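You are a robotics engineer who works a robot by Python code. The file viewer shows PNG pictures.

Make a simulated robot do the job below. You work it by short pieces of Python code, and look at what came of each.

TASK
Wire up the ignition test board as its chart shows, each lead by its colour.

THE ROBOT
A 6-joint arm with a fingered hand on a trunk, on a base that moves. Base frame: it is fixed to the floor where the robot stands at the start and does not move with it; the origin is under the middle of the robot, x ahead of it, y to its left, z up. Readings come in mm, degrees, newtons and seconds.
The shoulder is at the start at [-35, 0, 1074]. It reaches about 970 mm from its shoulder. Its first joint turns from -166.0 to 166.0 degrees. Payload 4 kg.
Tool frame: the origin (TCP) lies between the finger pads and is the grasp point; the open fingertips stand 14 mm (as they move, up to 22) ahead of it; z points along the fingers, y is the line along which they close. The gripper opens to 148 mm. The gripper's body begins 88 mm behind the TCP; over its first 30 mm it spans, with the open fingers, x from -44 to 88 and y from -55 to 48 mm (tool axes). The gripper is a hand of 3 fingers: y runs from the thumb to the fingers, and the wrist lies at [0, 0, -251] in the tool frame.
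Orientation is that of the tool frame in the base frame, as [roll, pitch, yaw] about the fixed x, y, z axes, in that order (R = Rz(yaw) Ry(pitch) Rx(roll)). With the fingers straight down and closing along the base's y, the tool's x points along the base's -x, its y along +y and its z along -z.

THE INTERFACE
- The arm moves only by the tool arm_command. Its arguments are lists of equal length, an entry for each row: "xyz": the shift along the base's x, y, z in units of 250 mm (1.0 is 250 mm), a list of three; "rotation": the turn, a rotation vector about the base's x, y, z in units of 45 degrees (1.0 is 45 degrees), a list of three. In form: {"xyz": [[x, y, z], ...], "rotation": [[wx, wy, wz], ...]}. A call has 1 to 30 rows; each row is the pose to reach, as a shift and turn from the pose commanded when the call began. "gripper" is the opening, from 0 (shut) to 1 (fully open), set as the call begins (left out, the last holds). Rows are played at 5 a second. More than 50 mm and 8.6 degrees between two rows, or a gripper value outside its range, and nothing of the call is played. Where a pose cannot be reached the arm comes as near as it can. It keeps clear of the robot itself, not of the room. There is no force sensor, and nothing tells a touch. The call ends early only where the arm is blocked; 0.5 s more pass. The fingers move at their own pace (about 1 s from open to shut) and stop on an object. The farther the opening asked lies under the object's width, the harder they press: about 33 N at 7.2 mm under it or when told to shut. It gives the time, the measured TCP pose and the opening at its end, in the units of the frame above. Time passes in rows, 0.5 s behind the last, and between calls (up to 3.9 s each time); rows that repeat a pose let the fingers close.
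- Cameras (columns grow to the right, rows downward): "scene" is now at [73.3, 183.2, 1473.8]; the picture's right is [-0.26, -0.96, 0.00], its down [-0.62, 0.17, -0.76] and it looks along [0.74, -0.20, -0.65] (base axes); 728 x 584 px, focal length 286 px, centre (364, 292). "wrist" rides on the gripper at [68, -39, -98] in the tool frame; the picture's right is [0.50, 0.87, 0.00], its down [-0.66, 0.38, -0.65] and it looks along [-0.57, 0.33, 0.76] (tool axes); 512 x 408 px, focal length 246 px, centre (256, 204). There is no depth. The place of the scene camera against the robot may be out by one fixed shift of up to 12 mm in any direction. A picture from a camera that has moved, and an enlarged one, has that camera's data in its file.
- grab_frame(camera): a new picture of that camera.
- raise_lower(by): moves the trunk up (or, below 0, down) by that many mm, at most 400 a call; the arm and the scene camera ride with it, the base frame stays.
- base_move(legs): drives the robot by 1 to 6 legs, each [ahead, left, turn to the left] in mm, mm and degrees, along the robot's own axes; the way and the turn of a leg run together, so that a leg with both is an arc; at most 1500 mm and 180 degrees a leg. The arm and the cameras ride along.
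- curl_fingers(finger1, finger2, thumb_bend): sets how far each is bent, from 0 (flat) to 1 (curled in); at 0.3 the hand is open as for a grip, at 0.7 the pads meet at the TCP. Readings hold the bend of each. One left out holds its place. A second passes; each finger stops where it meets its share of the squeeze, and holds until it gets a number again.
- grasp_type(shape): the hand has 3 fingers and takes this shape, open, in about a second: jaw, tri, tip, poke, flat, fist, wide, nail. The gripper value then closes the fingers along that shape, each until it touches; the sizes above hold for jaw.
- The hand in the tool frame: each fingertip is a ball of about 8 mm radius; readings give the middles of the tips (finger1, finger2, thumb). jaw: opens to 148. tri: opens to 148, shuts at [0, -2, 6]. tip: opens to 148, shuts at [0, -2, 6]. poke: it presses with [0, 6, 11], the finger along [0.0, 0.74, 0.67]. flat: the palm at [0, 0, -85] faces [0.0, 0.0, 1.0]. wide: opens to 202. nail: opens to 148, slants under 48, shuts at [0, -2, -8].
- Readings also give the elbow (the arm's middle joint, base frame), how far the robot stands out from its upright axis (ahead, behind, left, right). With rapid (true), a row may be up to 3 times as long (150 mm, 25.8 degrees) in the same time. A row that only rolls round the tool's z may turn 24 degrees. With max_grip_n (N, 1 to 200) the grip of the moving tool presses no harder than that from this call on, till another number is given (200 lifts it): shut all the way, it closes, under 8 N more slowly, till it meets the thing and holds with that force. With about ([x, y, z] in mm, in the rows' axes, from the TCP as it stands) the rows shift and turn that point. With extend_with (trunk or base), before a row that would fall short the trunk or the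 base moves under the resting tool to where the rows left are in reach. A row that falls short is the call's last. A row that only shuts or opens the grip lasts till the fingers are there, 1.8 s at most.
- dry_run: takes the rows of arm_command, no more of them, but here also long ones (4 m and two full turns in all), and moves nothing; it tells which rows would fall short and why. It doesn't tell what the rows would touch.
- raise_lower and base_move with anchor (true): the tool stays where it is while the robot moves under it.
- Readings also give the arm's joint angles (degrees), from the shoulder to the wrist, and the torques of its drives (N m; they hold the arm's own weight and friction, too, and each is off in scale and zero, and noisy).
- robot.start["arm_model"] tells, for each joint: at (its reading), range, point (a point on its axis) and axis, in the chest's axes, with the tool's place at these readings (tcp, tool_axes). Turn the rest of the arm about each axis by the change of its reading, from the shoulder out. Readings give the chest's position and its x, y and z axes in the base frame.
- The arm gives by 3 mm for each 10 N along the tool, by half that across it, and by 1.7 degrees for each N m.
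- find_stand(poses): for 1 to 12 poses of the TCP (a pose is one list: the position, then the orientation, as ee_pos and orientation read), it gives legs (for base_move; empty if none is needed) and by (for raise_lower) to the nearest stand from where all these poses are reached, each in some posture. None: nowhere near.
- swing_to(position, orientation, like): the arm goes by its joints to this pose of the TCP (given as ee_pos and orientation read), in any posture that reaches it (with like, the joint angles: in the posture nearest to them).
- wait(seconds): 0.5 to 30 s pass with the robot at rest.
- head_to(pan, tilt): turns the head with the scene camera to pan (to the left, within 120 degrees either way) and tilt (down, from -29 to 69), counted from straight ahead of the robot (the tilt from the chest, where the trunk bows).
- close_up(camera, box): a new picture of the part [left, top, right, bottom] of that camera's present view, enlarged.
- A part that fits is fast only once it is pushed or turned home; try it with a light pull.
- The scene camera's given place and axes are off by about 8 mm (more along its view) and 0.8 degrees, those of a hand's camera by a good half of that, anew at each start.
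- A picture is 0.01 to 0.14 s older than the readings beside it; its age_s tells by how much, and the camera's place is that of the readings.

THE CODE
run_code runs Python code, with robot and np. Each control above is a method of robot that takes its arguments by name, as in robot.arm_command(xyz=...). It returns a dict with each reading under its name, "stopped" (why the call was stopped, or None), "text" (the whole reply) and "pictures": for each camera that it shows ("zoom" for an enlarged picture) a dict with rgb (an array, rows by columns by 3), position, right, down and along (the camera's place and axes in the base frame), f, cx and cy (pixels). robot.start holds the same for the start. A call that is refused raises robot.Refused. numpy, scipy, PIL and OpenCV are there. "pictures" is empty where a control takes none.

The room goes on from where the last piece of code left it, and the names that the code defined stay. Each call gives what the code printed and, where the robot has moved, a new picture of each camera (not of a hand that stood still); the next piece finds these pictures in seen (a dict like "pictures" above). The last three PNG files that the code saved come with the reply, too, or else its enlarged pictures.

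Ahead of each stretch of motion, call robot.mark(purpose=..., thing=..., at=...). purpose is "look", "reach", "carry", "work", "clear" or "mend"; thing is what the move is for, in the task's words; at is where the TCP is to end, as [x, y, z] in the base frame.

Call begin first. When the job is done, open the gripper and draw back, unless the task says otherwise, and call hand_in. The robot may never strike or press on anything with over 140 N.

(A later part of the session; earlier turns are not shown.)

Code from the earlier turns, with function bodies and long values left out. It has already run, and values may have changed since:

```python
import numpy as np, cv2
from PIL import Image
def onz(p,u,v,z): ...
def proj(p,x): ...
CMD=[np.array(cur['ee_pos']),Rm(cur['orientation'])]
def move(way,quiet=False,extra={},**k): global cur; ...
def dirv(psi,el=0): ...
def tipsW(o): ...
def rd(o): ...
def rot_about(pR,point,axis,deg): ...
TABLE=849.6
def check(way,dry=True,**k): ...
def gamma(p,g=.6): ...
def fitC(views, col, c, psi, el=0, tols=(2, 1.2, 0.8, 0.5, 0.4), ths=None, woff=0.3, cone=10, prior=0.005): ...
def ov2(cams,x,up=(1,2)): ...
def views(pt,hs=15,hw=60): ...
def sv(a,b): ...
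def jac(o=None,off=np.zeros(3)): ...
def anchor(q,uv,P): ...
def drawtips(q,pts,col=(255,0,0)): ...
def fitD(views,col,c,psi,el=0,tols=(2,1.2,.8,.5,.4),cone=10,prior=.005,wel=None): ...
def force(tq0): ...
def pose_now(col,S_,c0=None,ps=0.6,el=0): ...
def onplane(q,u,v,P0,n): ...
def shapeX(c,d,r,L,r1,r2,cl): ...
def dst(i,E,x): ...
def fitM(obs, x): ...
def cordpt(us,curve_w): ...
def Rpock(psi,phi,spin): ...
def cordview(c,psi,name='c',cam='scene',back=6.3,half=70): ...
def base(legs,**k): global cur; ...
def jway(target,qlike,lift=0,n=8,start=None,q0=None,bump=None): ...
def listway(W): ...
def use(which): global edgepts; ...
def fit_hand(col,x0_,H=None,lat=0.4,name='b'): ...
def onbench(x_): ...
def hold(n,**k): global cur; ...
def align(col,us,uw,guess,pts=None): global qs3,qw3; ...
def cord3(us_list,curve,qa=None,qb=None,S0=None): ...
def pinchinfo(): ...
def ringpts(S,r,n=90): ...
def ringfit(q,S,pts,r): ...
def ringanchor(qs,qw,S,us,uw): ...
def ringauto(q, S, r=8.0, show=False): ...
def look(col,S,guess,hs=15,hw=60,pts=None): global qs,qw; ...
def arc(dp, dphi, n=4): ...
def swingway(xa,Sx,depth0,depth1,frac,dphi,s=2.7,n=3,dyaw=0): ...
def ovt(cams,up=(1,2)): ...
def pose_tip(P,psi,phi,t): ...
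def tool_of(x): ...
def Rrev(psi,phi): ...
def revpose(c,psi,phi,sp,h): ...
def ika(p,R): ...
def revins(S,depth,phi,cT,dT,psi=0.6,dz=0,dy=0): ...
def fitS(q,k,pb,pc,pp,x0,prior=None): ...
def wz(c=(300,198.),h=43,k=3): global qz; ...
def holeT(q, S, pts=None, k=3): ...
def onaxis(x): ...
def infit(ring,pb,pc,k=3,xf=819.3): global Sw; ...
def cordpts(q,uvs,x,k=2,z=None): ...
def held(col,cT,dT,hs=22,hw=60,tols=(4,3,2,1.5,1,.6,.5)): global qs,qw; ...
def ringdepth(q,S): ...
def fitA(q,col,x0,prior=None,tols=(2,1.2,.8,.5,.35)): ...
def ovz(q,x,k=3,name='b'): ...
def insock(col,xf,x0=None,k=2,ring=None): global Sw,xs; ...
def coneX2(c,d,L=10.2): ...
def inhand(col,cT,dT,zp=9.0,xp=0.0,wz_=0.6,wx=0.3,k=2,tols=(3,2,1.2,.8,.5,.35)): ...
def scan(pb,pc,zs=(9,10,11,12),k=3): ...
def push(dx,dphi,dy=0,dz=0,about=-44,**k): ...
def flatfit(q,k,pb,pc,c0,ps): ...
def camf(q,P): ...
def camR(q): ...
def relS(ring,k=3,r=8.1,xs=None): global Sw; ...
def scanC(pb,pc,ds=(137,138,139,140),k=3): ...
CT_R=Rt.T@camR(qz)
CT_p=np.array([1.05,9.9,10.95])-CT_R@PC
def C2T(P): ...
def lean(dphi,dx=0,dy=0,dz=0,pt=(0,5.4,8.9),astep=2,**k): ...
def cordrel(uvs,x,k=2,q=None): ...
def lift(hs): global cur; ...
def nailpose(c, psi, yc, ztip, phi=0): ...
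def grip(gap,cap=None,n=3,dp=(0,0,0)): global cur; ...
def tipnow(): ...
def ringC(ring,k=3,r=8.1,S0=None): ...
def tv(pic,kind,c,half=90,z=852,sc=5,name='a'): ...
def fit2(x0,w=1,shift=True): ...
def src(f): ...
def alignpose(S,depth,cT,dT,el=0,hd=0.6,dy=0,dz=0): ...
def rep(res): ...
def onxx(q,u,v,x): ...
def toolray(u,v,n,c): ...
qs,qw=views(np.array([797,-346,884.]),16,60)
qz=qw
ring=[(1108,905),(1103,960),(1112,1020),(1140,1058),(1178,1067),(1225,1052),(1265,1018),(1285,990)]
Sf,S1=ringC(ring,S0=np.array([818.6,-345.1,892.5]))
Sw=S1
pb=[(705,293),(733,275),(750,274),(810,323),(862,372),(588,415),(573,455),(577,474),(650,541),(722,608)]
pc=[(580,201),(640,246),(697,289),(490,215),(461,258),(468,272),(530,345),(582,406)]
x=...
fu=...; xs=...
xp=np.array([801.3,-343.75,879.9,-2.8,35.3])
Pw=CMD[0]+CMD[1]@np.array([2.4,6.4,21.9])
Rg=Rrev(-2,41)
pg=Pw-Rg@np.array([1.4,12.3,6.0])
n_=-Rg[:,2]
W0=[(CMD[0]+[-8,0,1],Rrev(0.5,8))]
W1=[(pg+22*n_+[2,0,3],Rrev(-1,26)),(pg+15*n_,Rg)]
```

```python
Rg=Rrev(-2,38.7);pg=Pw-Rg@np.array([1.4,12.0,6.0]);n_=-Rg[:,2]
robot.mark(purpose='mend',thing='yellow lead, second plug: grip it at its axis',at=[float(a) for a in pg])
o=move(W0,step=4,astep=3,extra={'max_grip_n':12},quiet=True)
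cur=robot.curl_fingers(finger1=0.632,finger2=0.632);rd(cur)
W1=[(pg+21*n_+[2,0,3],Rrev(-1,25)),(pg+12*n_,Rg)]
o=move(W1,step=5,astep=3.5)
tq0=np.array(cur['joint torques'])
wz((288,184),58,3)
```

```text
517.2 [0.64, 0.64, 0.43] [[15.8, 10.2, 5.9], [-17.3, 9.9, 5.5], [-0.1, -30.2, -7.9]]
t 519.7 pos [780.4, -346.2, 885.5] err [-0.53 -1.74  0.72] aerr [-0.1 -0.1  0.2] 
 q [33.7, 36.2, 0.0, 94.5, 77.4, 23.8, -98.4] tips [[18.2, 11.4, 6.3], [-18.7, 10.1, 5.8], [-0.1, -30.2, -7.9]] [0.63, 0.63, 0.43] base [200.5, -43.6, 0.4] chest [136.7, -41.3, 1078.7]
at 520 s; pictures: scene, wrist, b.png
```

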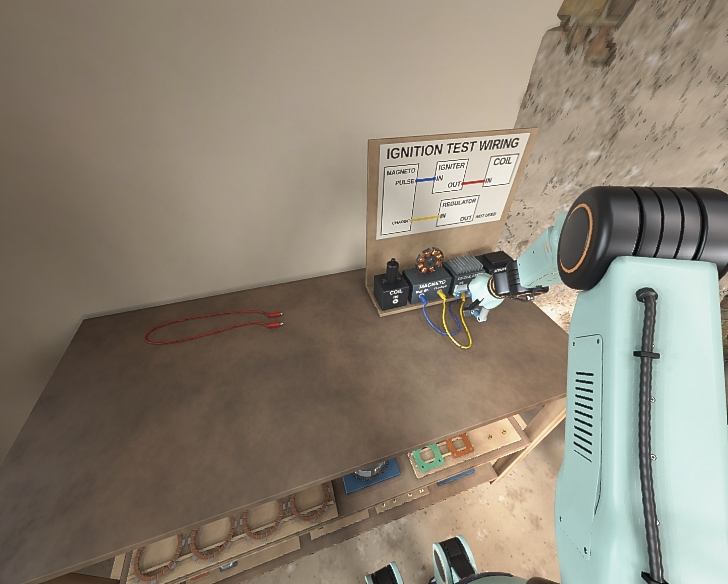

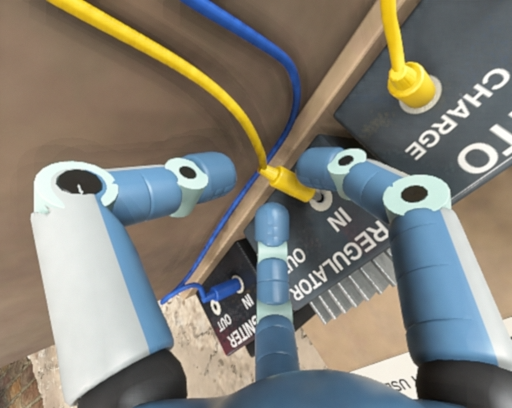

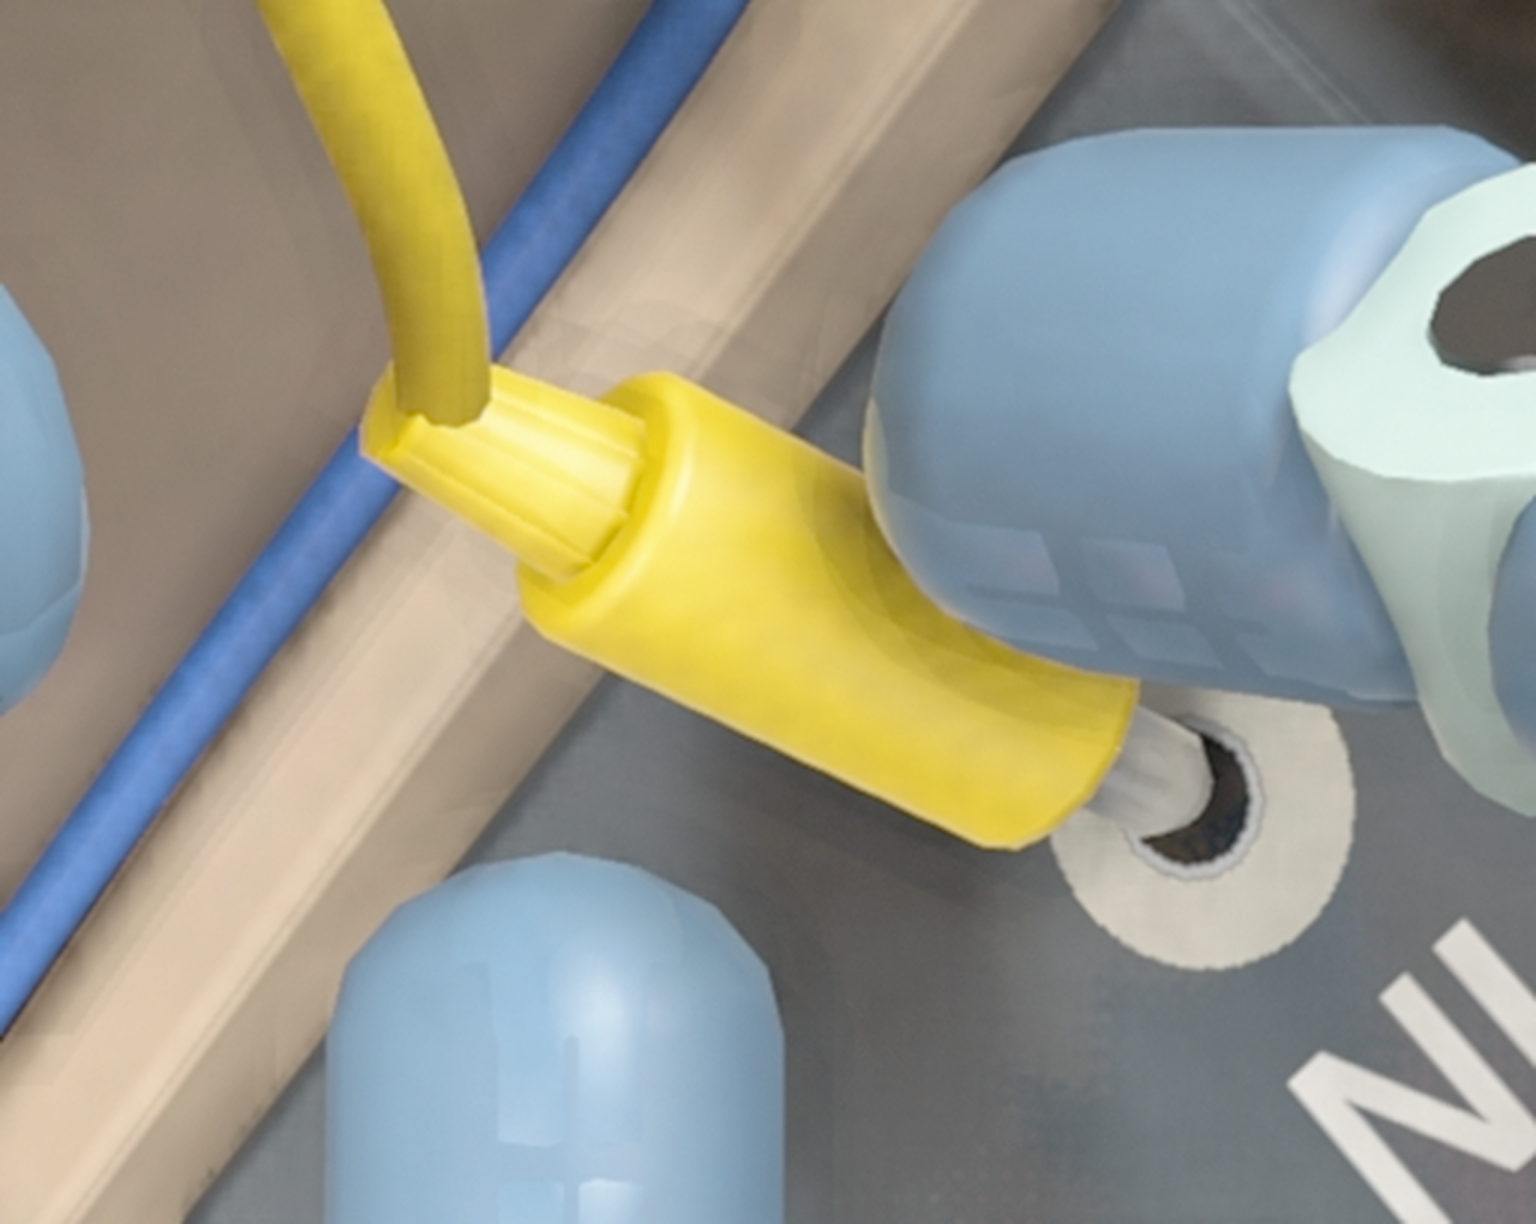

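```python
ring=[(1053,840),(1075,892),(1120,940),(1170,964),(1220,969),(1275,953),(1320,912),(1347,855),(1355,795),(1348,745),(1332,708)]
Sf,S1=ringC(ring,S0=Sw);Sw=(Sf+S1)/2
pb=[(600,400),(635,377),(670,373),(760,417),(855,466),(517,565),(520,605),(545,636),(650,688),(800,759),(930,821),(985,846),(1020,849),(1055,830),(1090,795),(1125,735),(1139,690)]
pc=[(497,364),(545,382),(595,399),(391,367),(370,400),(359,445),(365,458),(440,507),(510,554)]
x0=xp.copy();res=scanC(pb,pc,ds=(143,144,145,146,147));rep(res)
```

```text
ring free [ 818.22 -345.55  892.32] 0.47 cam [ 39.51  -3.75 151.71] | on old depth [ 818.73 -345.82  892.17] cam [ 39.64  -3.75 152.29]
None [-6.38 30.95] 0.081 cam [ 21.21 -11.23 141.84] tool [ 3.35 12.24 15.39] cone end [  4.94 -10.68  12.23] tip-S [-0.03 -0.25 -0.15]
143 [-5.65 32.38] 0.085 cam [ 21.36 -11.32 142.98] tool [ 2.85 12.71 16.31] cone end [  4.17 -10.31  13.71] tip-S [ 0.62 -0.52 -0.1 ]
144 [-4.95 33.65] 0.099 cam [ 21.48 -11.4  143.95] tool [ 2.41 13.11 17.1 ] cone end [ 3.48 -9.97 15.01] tip-S [ 1.17 -0.73 -0.05]
145 [-4.18 34.99] 0.12 cam [ 21.61 -11.48 144.92] tool [ 1.98 13.5  17.89] cone end [ 2.78 -9.63 16.33] tip-S [ 1.68 -0.92  0.02]
146 [-3.28 36.5 ] 0.145 cam [ 21.74 -11.55 145.9 ] tool [ 1.55 13.9  18.68] cone end [ 2.04 -9.27 17.72] tip-S [ 2.15 -1.08  0.13]
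147 [-2.3 38.1] 0.173 cam [ 21.86 -11.63 146.86] tool [ 1.12 14.29 19.46] cone end [ 1.29 -8.9  19.15] tip-S [ 2.58 -1.22  0.26]
[ 799.52 -343.82  880.69] yaw -4.0 pitch down 7.8
[ 800.44 -344.36  880.26] yaw -3.3 pitch down 6.4
[ 801.23 -344.82  879.9 ] yaw -2.7 pitch down 5.2
[ 802.02 -345.28  879.54] yaw -2.0 pitch down 3.9
[ 802.81 -345.74  879.17] yaw -1.2 pitch down 2.4
[ 803.59 -346.2   878.81] yaw -0.4 pitch down 0.8
at 520 s; pictures: none, as the robot has not moved
```

```python
p=CMD[0]+CMD[1]@np.array([1.3,0.7,10.7])
o=move([(p,CMD[1])],step=2.6);print('F',force(tq0),tipsW(cur)[:,2]-TABLE)
wz((288,196),54,3)
```

```text
t 521.2 pos [788.7, -343.7, 877.7] err [ 0.49 -0.29  0.83] aerr [-0.1 -0.1  0.2] 
 q [33.1, 37.6, 0.0, 93.0, 77.5, 23.3, -98.0] tips [[18.2, 11.4, 6.3], [-18.7, 10.1, 5.8], [-0.1, -30.2, -7.9]] [0.63, 0.63, 0.43] base [200.5, -43.6, 0.4] chest [136.7, -41.3, 1078.7]
F [-0.2 -0.  -0.6] [30.3  29.94 15.33]
at 521 s; pictures: scene, wrist, b.png
```

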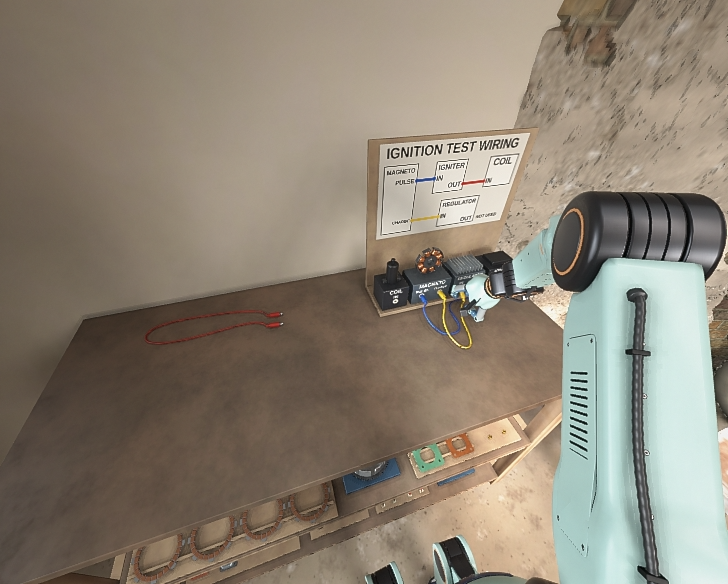

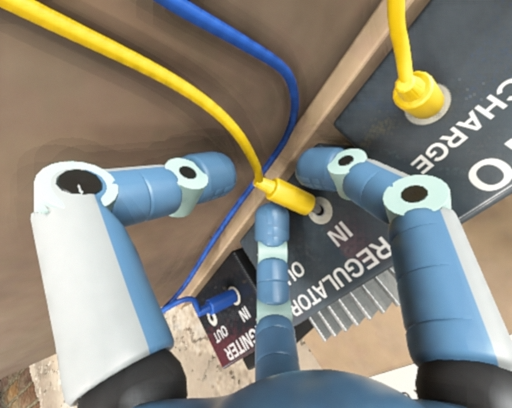

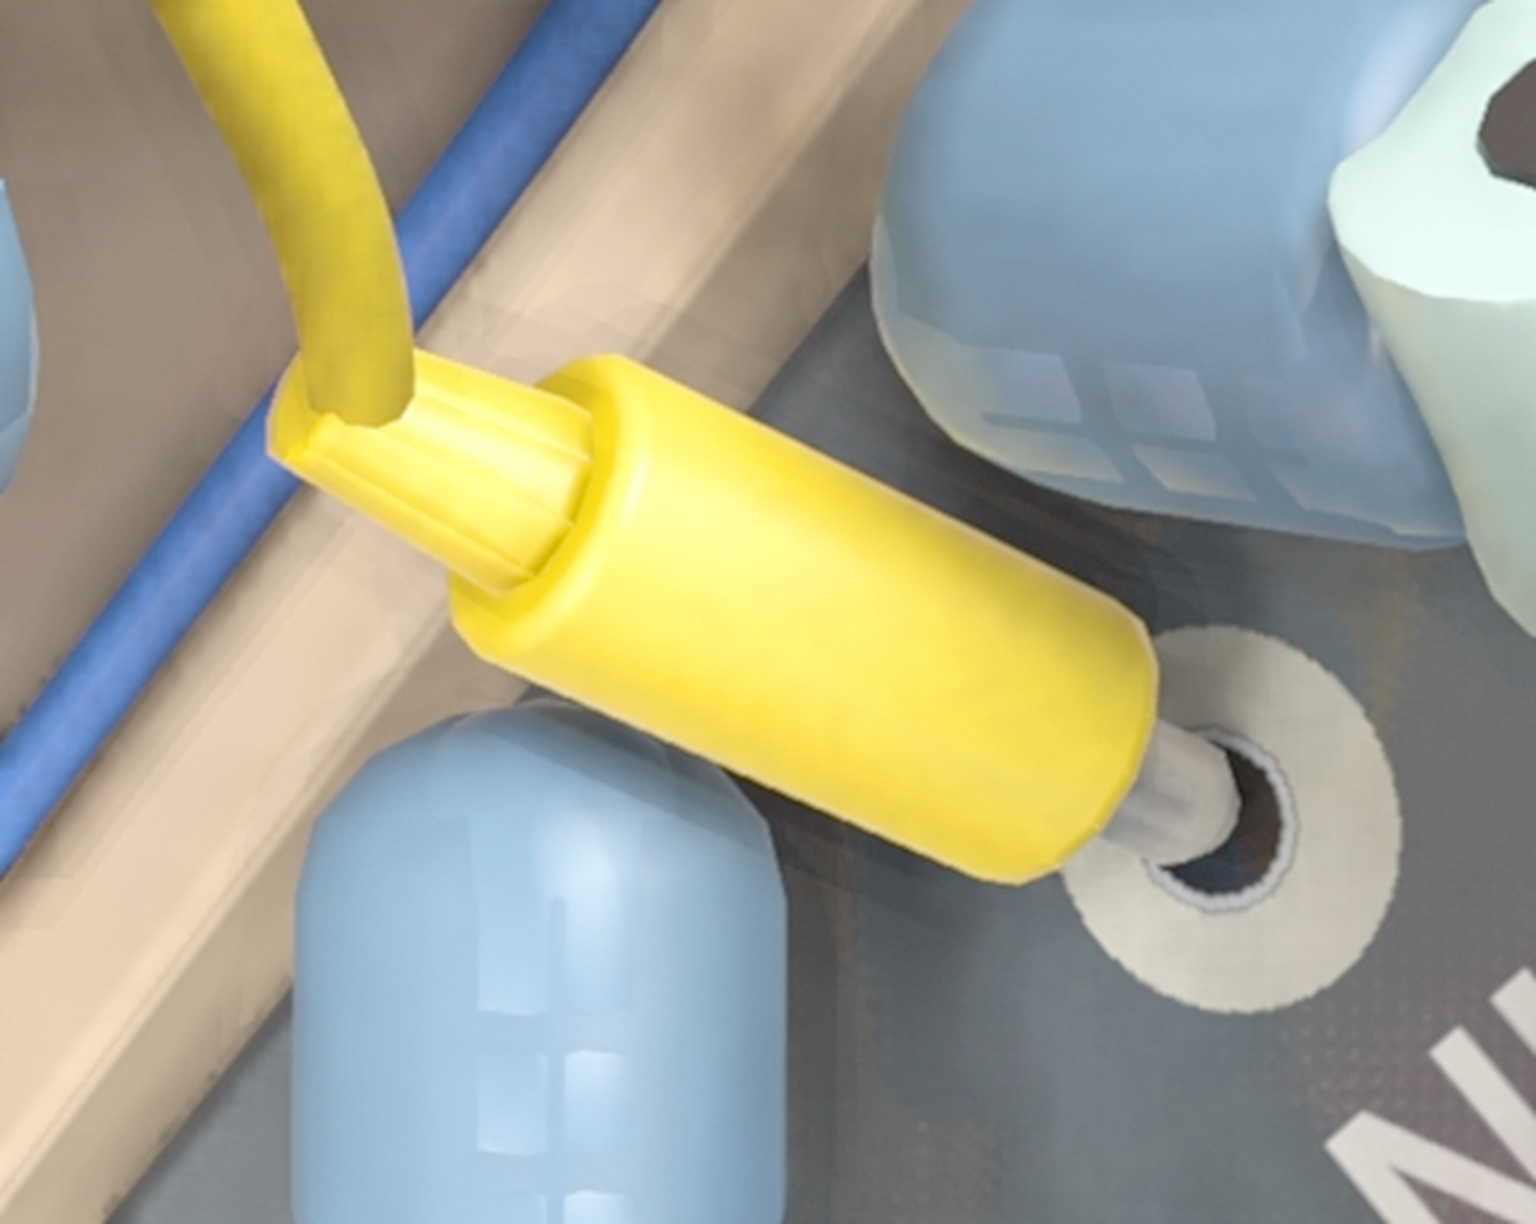

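```python
pb=[(536,384),(575,358),(615,354),(750,415),(900,492),(1040,563),(1120,603),(1148,630),(1159,680),(1145,755),(1105,830),(1060,872),(1020,885),(975,878),(850,824),(700,755),(570,697),(485,660),(455,625),(448,575)]
pc=[(418,348),(470,366),(530,386),(300,352),(278,385),(266,435),(270,457),(350,508),(440,565)]
x0=xp.copy();res=scanC(pb,pc,ds=(134,135,136,137));rep(res)
```

```text
None [-6.66 30.73] 0.075 cam [ 18.83  -3.69 132.94] tool [ 2.23 10.21  3.71] cone end [  3.92 -12.7    0.45] tip-S [-1.46  0.97  0.62]
134 [-5.84 31.97] 0.081 cam [ 18.96  -3.73 133.97] tool [ 1.74 10.64  4.52] cone end [  3.13 -12.35   1.74] tip-S [-0.85  0.75  0.68]
135 [-5.   33.23] 0.097 cam [ 19.08  -3.76 134.94] tool [ 1.28 11.05  5.28] cone end [  2.37 -12.01   3.  ] tip-S [-0.31  0.55  0.76]
136 [-4.07 34.55] 0.12 cam [ 19.21  -3.8  135.91] tool [ 0.82 11.46  6.04] cone end [  1.58 -11.66   4.28] tip-S [0.21 0.39 0.85]
137 [-2.99 36.03] 0.146 cam [ 19.33  -3.83 136.88] tool [ 0.36 11.87  6.8 ] cone end [  0.76 -11.3    5.63] tip-S [0.68 0.26 0.98]
[ 798.06 -342.5   881.52] yaw -4.2 pitch down 8.1
[ 798.89 -343.02  881.17] yaw -3.5 pitch down 6.9
[ 799.67 -343.52  880.84] yaw -2.7 pitch down 5.6
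[ 800.45 -344.    880.51] yaw -1.9 pitch down 4.3
[ 801.23 -344.49  880.17] yaw -1.0 pitch down 2.9
at 521 s; pictures: none, as the robot has not moved
```

```python
p=CMD[0]+CMD[1]@np.array([0,-1.3,-0.2])
o=move([(p,CMD[1])],step=2.6,quiet=True)
cur=robot.curl_fingers(finger1=0.689,finger2=0.689);rd(cur);print('F',force(tq0),cur['ee_pos'])
wz((288,196),54,3)
```

```text
523.0 [0.67, 0.67, 0.43] [[12.4, 5.0, 6.2], [-11.9, 5.0, 5.4], [-0.1, -30.2, -7.9]]
F [-0.5 -0.1  0.3] [787.3, -344.3, 876.8]
at 523 s; pictures: scene, wrist, b.png
```

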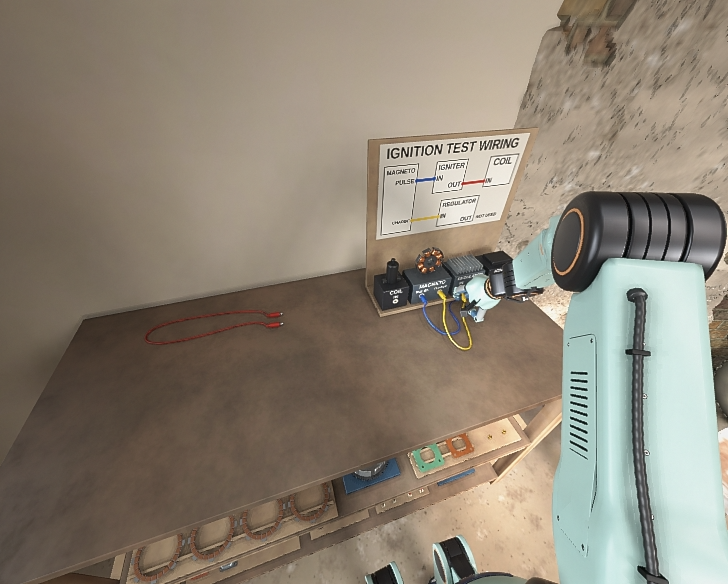

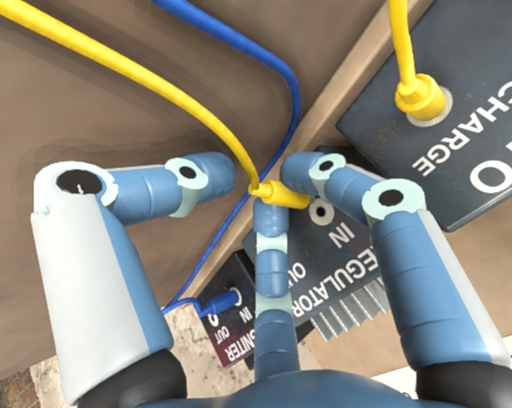

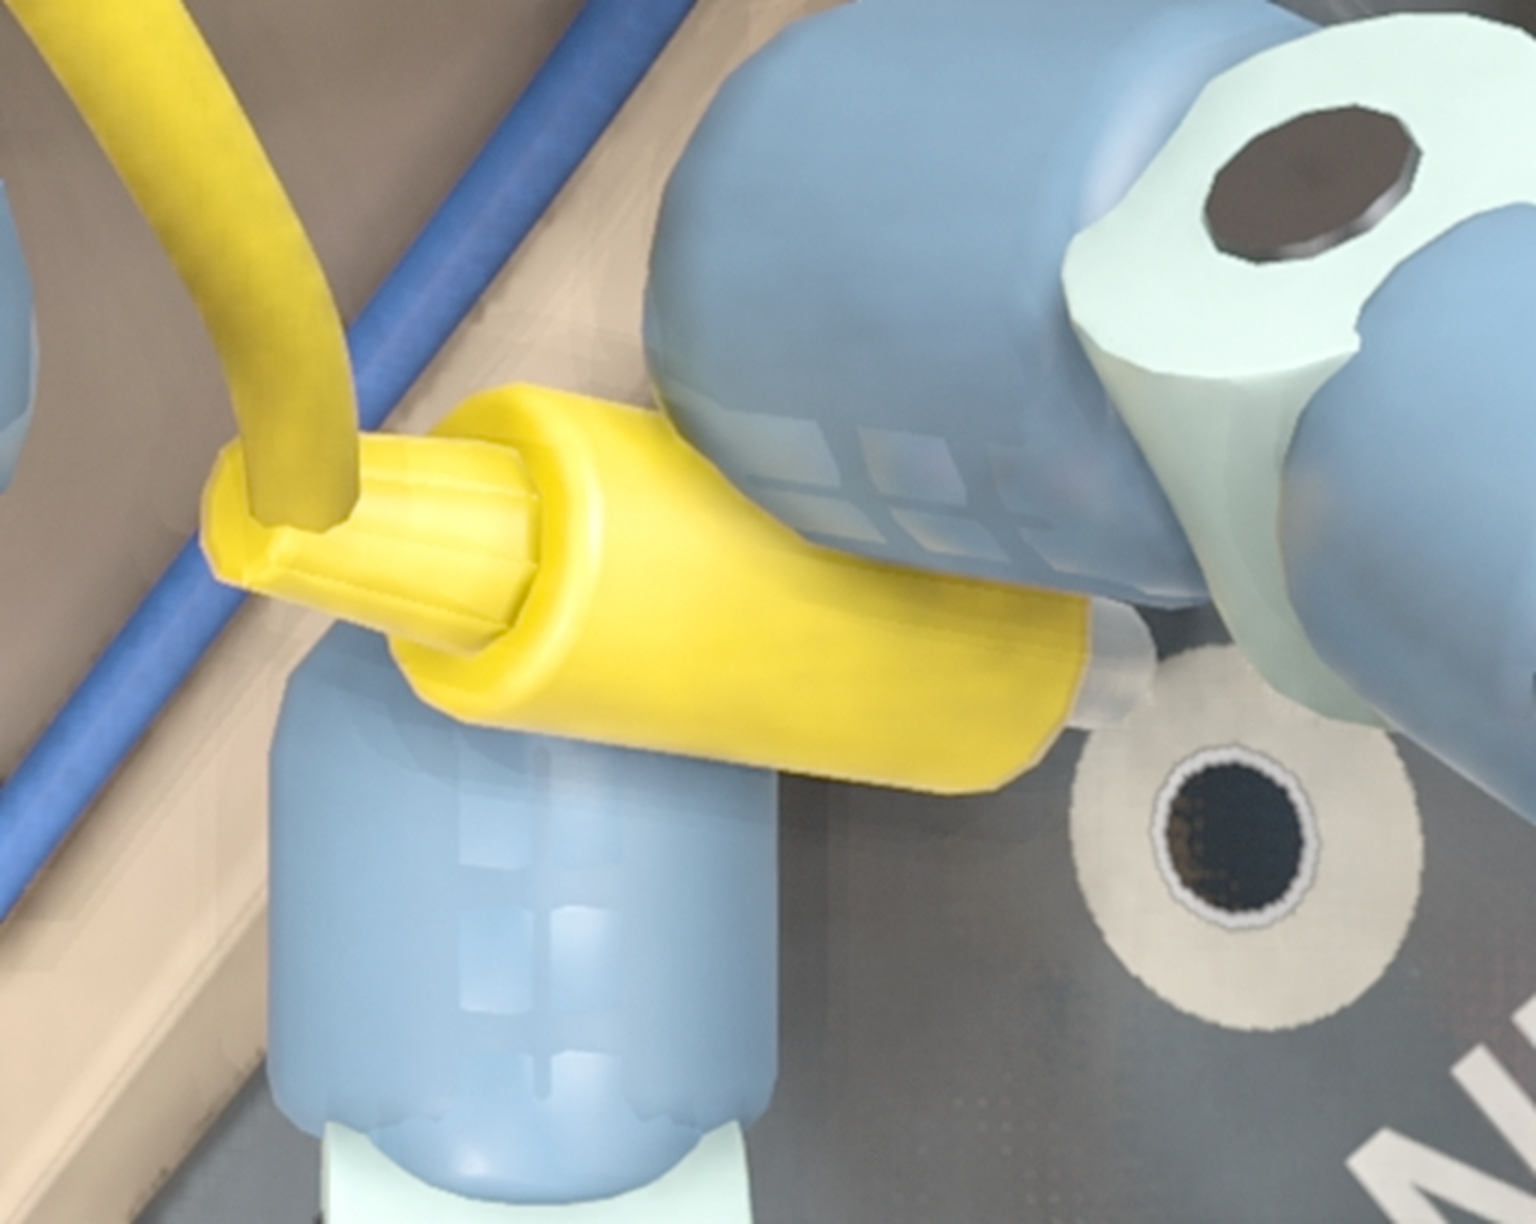

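```python
pb=[(432,432),(475,393),(525,382),(600,397),(655,409),(389,640),(402,673),(432,706),(470,723),(600,743),(775,770),(880,786),(950,795),(998,789),(1035,765),(1065,722),(1083,665),(1088,605)]
pc=[(365,432),(425,436),(237,437),(212,470),(200,515),(205,555),(220,581),(300,606),(380,631)]
x0=np.r_[xp[:3],0,15];res=scanC(pb,pc,ds=(133,134,135,136,137));rep(res)
```

```text
None [-2.79 15.96] 0.066 cam [ 16.12  -4.68 130.98] tool [2.61 6.85 2.85] cone end [  3.02 -14.51  -6.2 ] tip-S [-3.05  3.52 -6.09]
133 [-1.73 17.35] 0.093 cam [ 16.34  -4.73 132.94] tool [1.65 7.66 4.37] cone end [  1.64 -13.92  -4.16] tip-S [-1.64  2.91 -6.24]
134 [-1.12 18.1 ] 0.119 cam [ 16.45  -4.75 133.91] tool [1.17 8.06 5.13] cone end [  0.94 -13.62  -3.12] tip-S [-0.95  2.63 -6.3 ]
135 [-0.5  18.86] 0.147 cam [ 16.56  -4.78 134.88] tool [0.7  8.47 5.88] cone end [  0.23 -13.32  -2.07] tip-S [-0.27  2.36 -6.35]
136 [ 0.12 19.63] 0.177 cam [ 16.67  -4.8  135.85] tool [0.22 8.87 6.63] cone end [ -0.48 -13.02  -1.03] tip-S [ 0.4   2.09 -6.4 ]
137 [ 0.75 20.39] 0.209 cam [ 16.78  -4.82 136.81] tool [-0.25  9.27  7.38] cone end [ -1.19 -12.72   0.02] tip-S [ 1.06  1.81 -6.45]
[ 794.1  -341.13  880.05] yaw -1.1 pitch down 23.0
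[ 795.65 -342.14  879.38] yaw 0.0 pitch down 21.6
[ 796.43 -342.64  879.05] yaw 0.6 pitch down 20.8
[ 797.2  -343.15  878.72] yaw 1.2 pitch down 20.1
[ 797.97 -343.65  878.39] yaw 1.8 pitch down 19.3
[ 798.73 -344.15  878.06] yaw 2.4 pitch down 18.5
at 523 s; pictures: none, as the robot has not moved
```

```python
ring=[(1160,662),(1225,646),(1085,735),(1070,810),(1083,890),(1125,965),(1190,1015),(1260,1031),(1330,1013),(1388,963),(1418,895),(1421,820),(1400,750)]
Sf,S1=ringC(ring,S0=Sw)
r_=res[0]*.35+res[1]*.65;PC=camf(qz,r_[:3]);DC=camR(qz).T@dirv(r_[3],r_[4]);cT=CT_p+CT_R@PC;dT=CT_R@DC
Scmd=CMD[0]+CMD[1]@C2T(Sf);print('S in CMD frame',Scmd,'tip',CMD[0]+CMD[1]@(cT+22.2*dT))
Sr=(Scmd+np.array([819.2,-344.4,891.4]))/2
pe,Re,v=alignpose(Sr,-5,cT,dT,el=0,hd=0.6);print(pe,v)
robot.mark(purpose='carry',thing='yellow lead, second plug to REGULATOR IN',at=[float(a) for a in pe])
pm,Rmm,_=alignpose(Sr+[0,1.5,-3.5],-5,cT,dT,el=10,hd=-0.8)
o=move([(pm,Rmm),(pe,Re)],step=4,astep=3.2)
tq0=np.array(cur['joint torques'])
wz((292,196),54,3);c_,d2,t_=tipnow();print(t_,d2)
```

```text
ring free [ 818.19 -344.49  893.61] 0.67 cam [ 38.33   4.63 144.95] | on old depth [ 819.13 -344.98  893.39] cam [ 38.63   4.66 146.  ]
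S in CMD frame [ 818.41 -344.52  891.72] tip [ 816.54 -342.55  884.18]
[ 783.36 -346.86  892.35] [ 0.94 22.07]
t 524.9 pos [782.6, -346.3, 892.6] err [-0.76  0.56  0.25] aerr [-0.    0.17 -0.14] 
 q [31.3, 39.7, 0.0, 77.7, 26.4, 38.0, -49.3] tips [[11.4, 6.1, 6.4], [-12.2, 5.9, 5.9], [-0.1, -30.2, -7.9]] [0.67, 0.67, 0.43] base [200.5, -43.6, 0.4] chest [136.7, -41.3, 1078.7]
[ 814.26 -345.57  892.85] [ 1.    0.01 -0.  ]
at 525 s; pictures: scene, wrist, b.png
```

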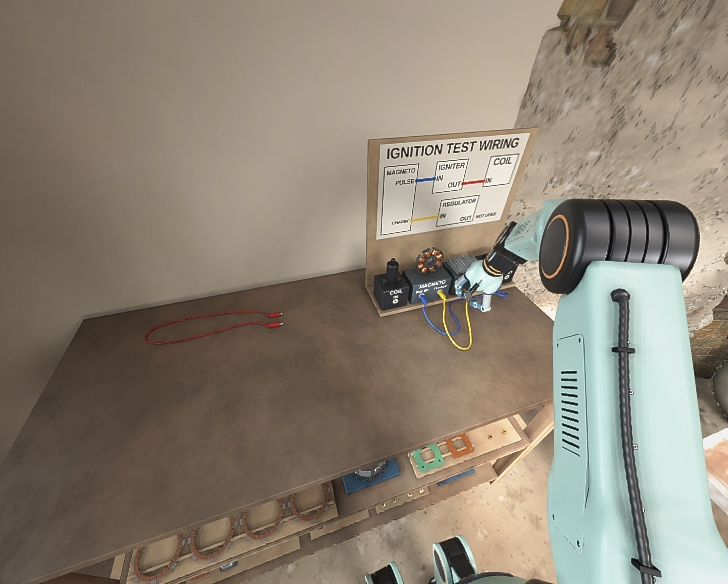

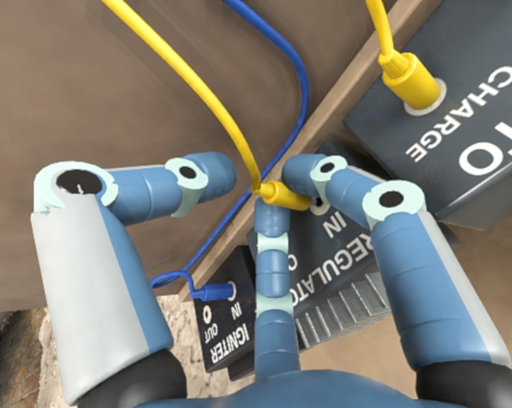

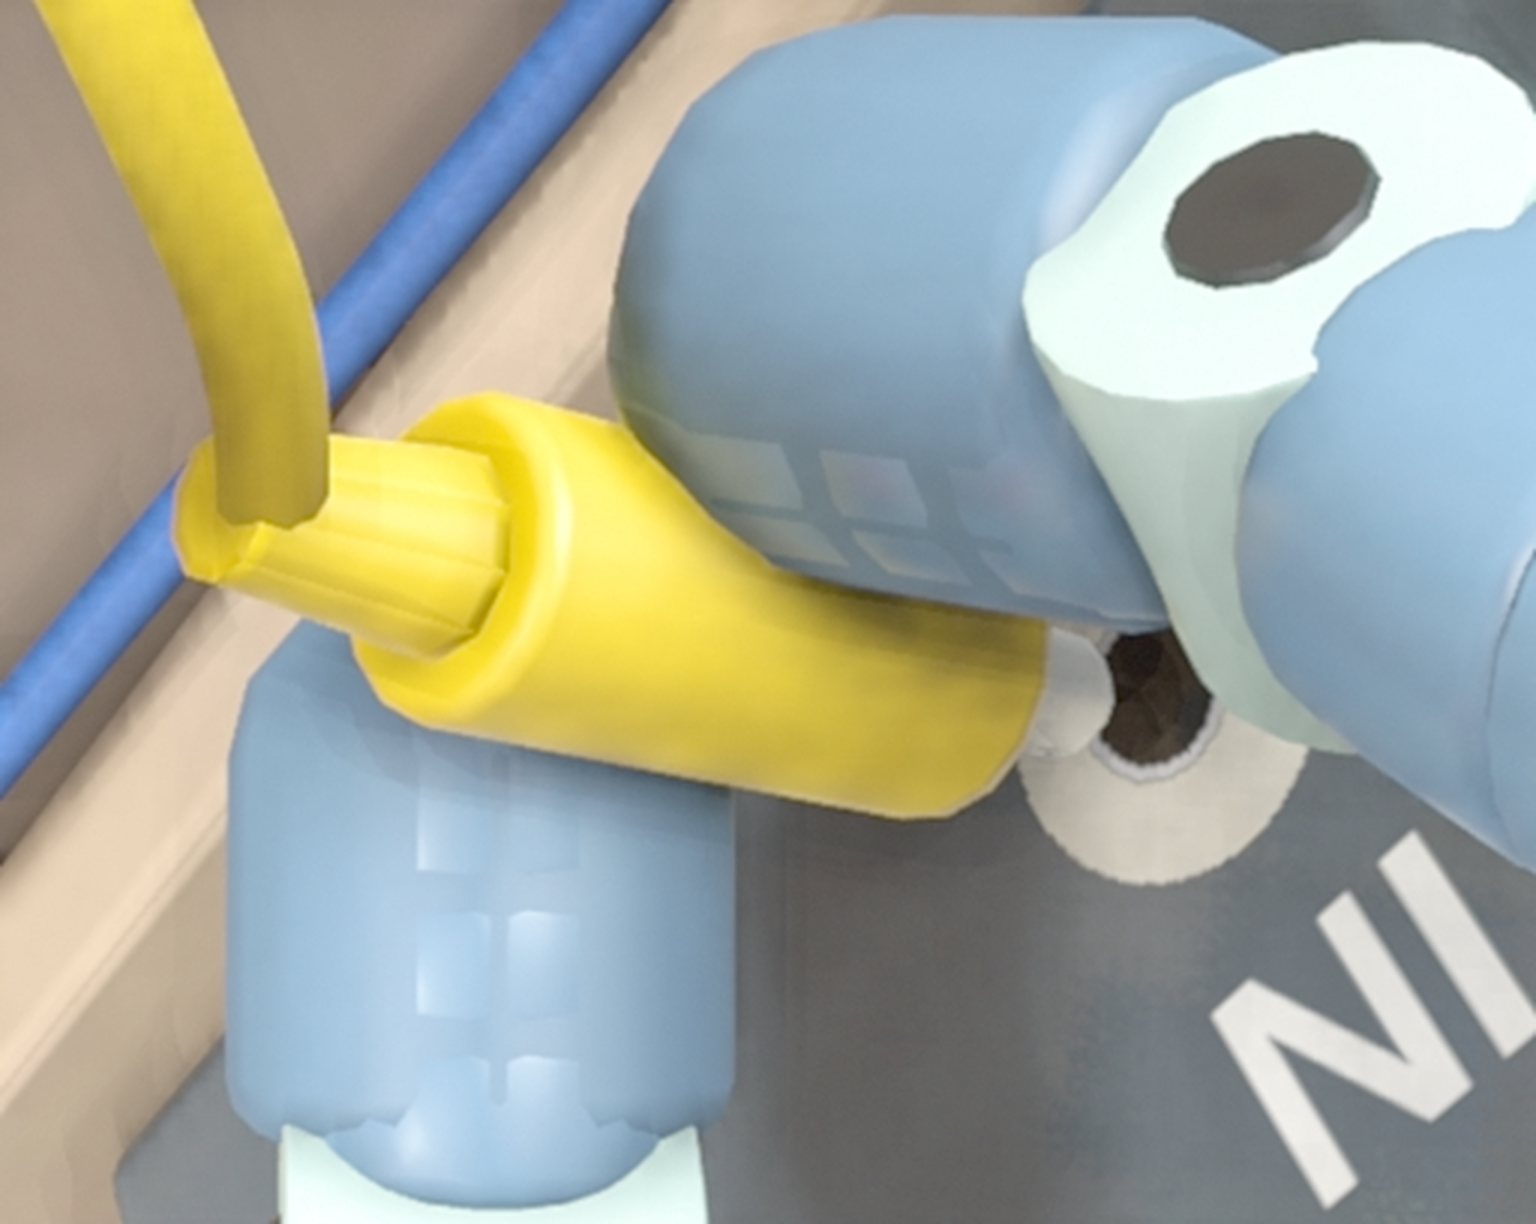

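```python
pb=[(402,438),(445,402),(495,391),(560,407),(618,421),(353,638),(362,670),(385,702),(425,724),(560,754),(730,789),(830,808),(900,819),(950,816),(990,794),(1020,755),(1040,700),(1046,635)]
pc=[(335,434),(395,439),(210,436),(185,470),(171,515),(177,555),(192,580),(270,605),(345,632)]
ring=[(1022,765),(1035,810),(1065,850),(1105,876),(1150,886),(1200,876),(1250,843),(1285,800),(1305,752)]
Sf,S1=ringC(ring,S0=np.array([818.8,-345,892.7]));Sw=S1
x0=np.r_[c_,0,0];res=scanC(pb,pc,ds=(132,133,134));rep(res)
for r_ in res: print(proj(qz,r_[:3]+22.2*dirv(r_[3],r_[4]))*3,proj(qz,r_[:3]+22.2*dirv(r_[3],r_[4])+[4,0,0])*3)
print(proj(qz,Sw)*3)
```

```text
ring free [ 820.78 -346.13  892.34] 0.43 cam [ 38.68  -1.26 149.88] | on old depth [ 819.11 -345.17  893.32] cam [ 38.16  -1.36 147.78]
None [-1.59  0.33] 0.079 cam [ 16.96  -4.05 131.73] tool [2.2  8.06 3.01] cone end [  3.19 -13.49  -5.52] tip-S [-4.53 -1.    0.74]
132 [-1.46  0.51] 0.078 cam [ 16.99  -4.05 131.99] tool [2.07 8.17 3.22] cone end [  3.01 -13.41  -5.25] tip-S [-4.35 -1.08  0.66]
133 [-0.99  1.19] 0.089 cam [ 17.1   -4.07 132.96] tool [1.59 8.58 3.96] cone end [  2.35 -13.11  -4.24] tip-S [-3.68 -1.36  0.38]
134 [-0.49  1.93] 0.108 cam [ 17.21  -4.09 133.93] tool [1.11 8.99 4.72] cone end [  1.66 -12.81  -3.21] tip-S [-3.02 -1.64  0.12]
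[ 792.39 -345.56  893.93] yaw -2.6 pitch down 21.6
[ 792.57 -345.68  893.79] yaw -2.5 pitch down 21.4
[ 793.23 -346.15  893.24] yaw -2.0 pitch down 20.7
[ 793.9  -346.62  892.7 ] yaw -1.4 pitch down 20.0
[1083.06  708.03] [1145.04  720.38]
[1083.8   708.44] [1145.69  720.77]
[1086.75  710.02] [1148.28  722.26]
[1090.    711.69] [1151.2   723.85]
[1160.58  693.46]
at 525 s; pictures: none, as the robot has not moved
```

```python
r_=(res[1]+res[2])/2;PC=camf(qz,r_[:3]);DC=camR(qz).T@dirv(r_[3],r_[4]);cT=CT_p+CT_R@PC;dT=CT_R@DC
T_=CMD[0]+CMD[1]@(cT+22.2*dT);p,R=rot_about((CMD[0],CMD[1]),T_,[0,0,1],1.0)
robot.mark(purpose='work',thing='push yellow plug into REGULATOR IN',at=[float(a) for a in p+[14,1,-0.5]])
o=move([(p+[1.5,1.1,-0.45],R),(p+[4.5,1.15,-0.45],R)],step=1.6)
print('F',force(tq0));wz((290,196),54,3)
```

```text
t 525.9 pos [789.0, -347.0, 892.6] err [ 1.1  -0.74  0.7 ] aerr [-0.11  0.16  0.06] 
 q [31.3, 40.4, 0.0, 76.2, 26.4, 39.0, -50.2] tips [[11.4, 6.1, 6.4], [-12.2, 5.9, 5.9], [-0.1, -30.2, -7.9]] [0.67, 0.67, 0.43] base [200.5, -43.6, 0.4] chest [136.6, -41.3, 1078.7]
F [0.9 0.6 0.1]
at 526 s; pictures: scene, wrist, b.png
```

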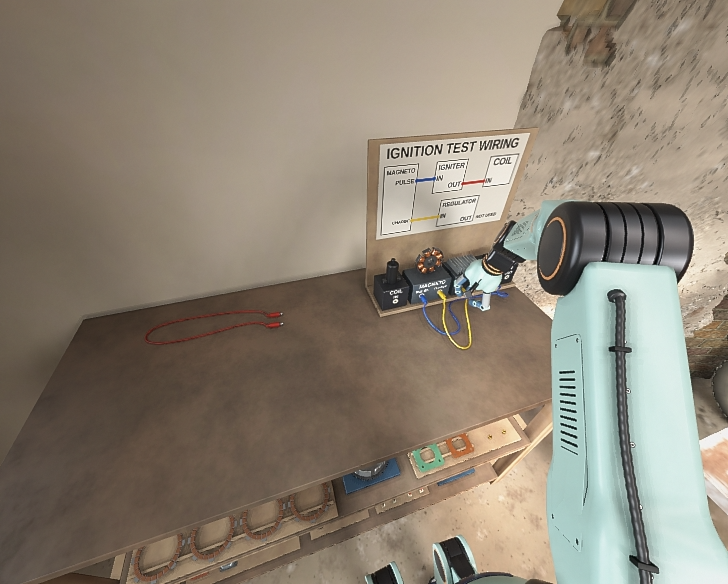

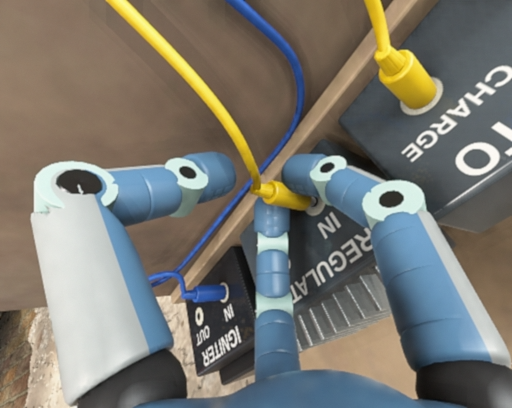

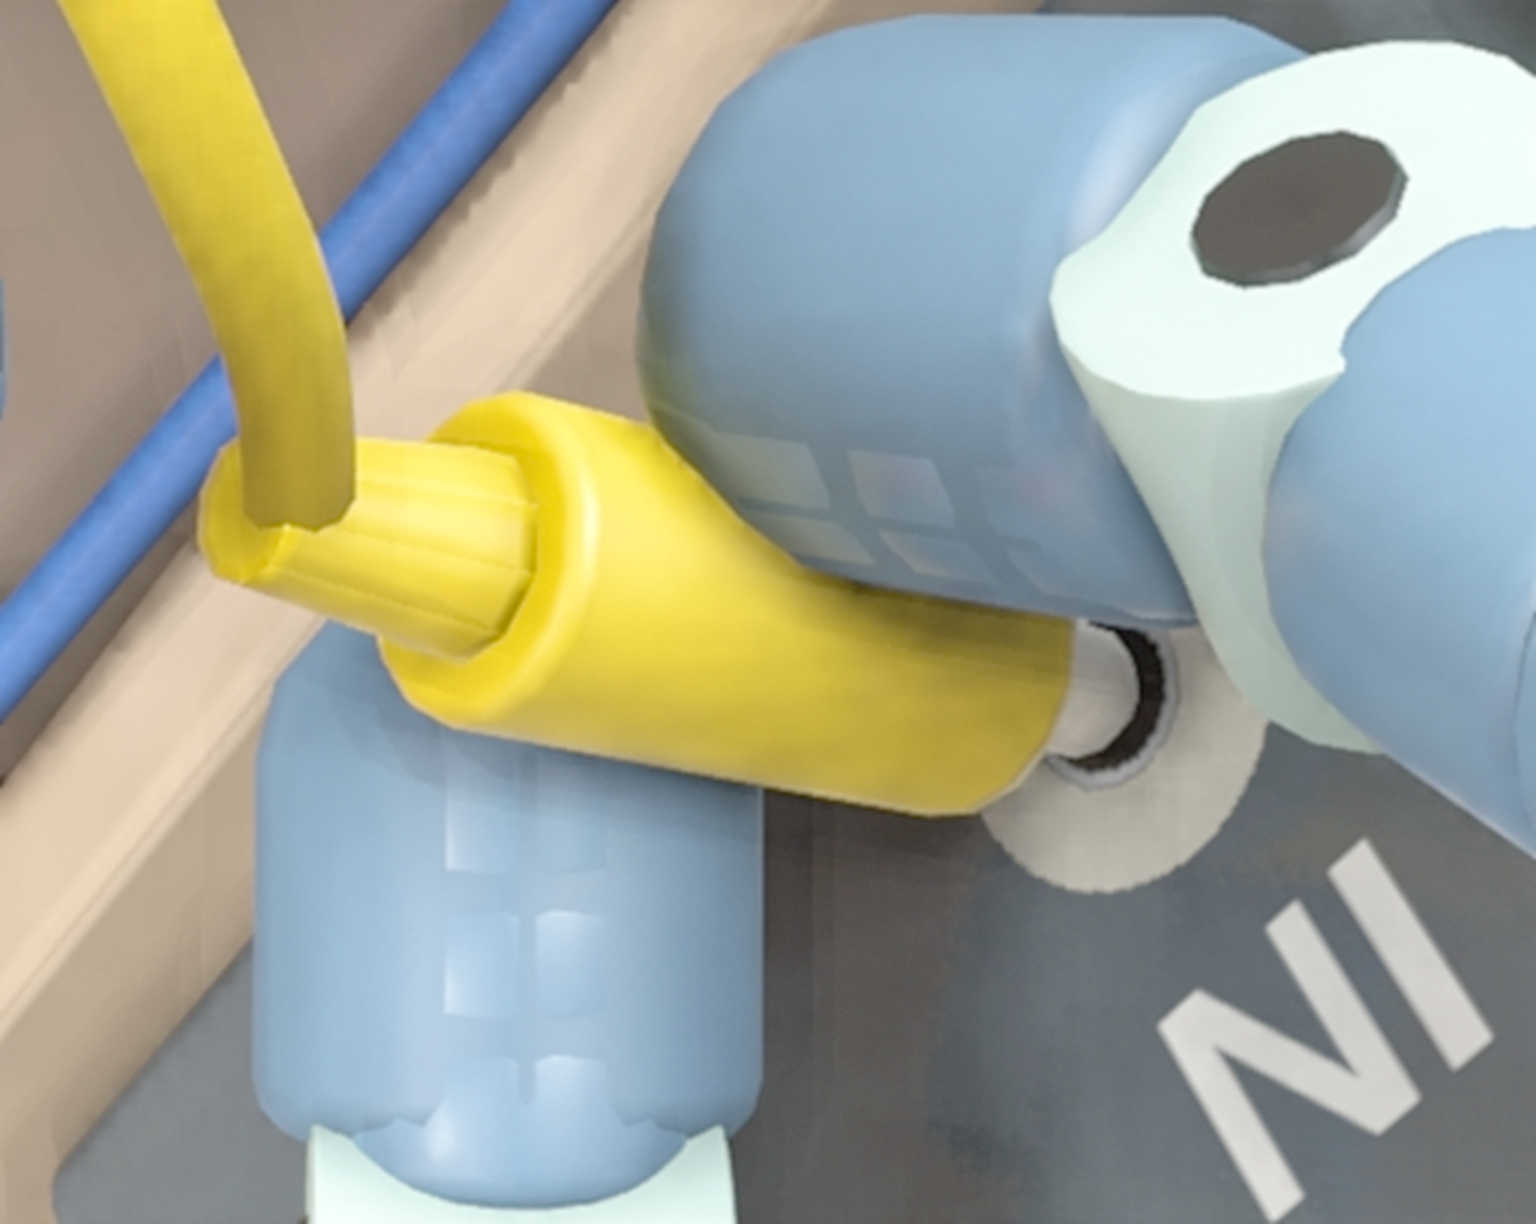

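```python
o=move([(CMD[0]+[4,0,0],CMD[1])],step=1.1)
print('F',force(tq0));wz((288,196),54,3)
```

```text
t 527.3 pos [791.4, -348.2, 892.3] err [-0.5  -1.94  0.4 ] aerr [-0.01  0.27  0.06] 
 q [31.1, 41.0, 0.0, 75.2, 26.0, 39.5, -49.6] tips [[11.2, 4.7, 6.3], [-12.2, 5.9, 5.9], [-0.1, -30.2, -7.9]] [0.68, 0.67, 0.43] base [200.5, -43.6, 0.4] chest [136.3, -41.3, 1078.7]
F [2.9 0.3 0.4]
at 527 s; pictures: scene, wrist, b.png
```

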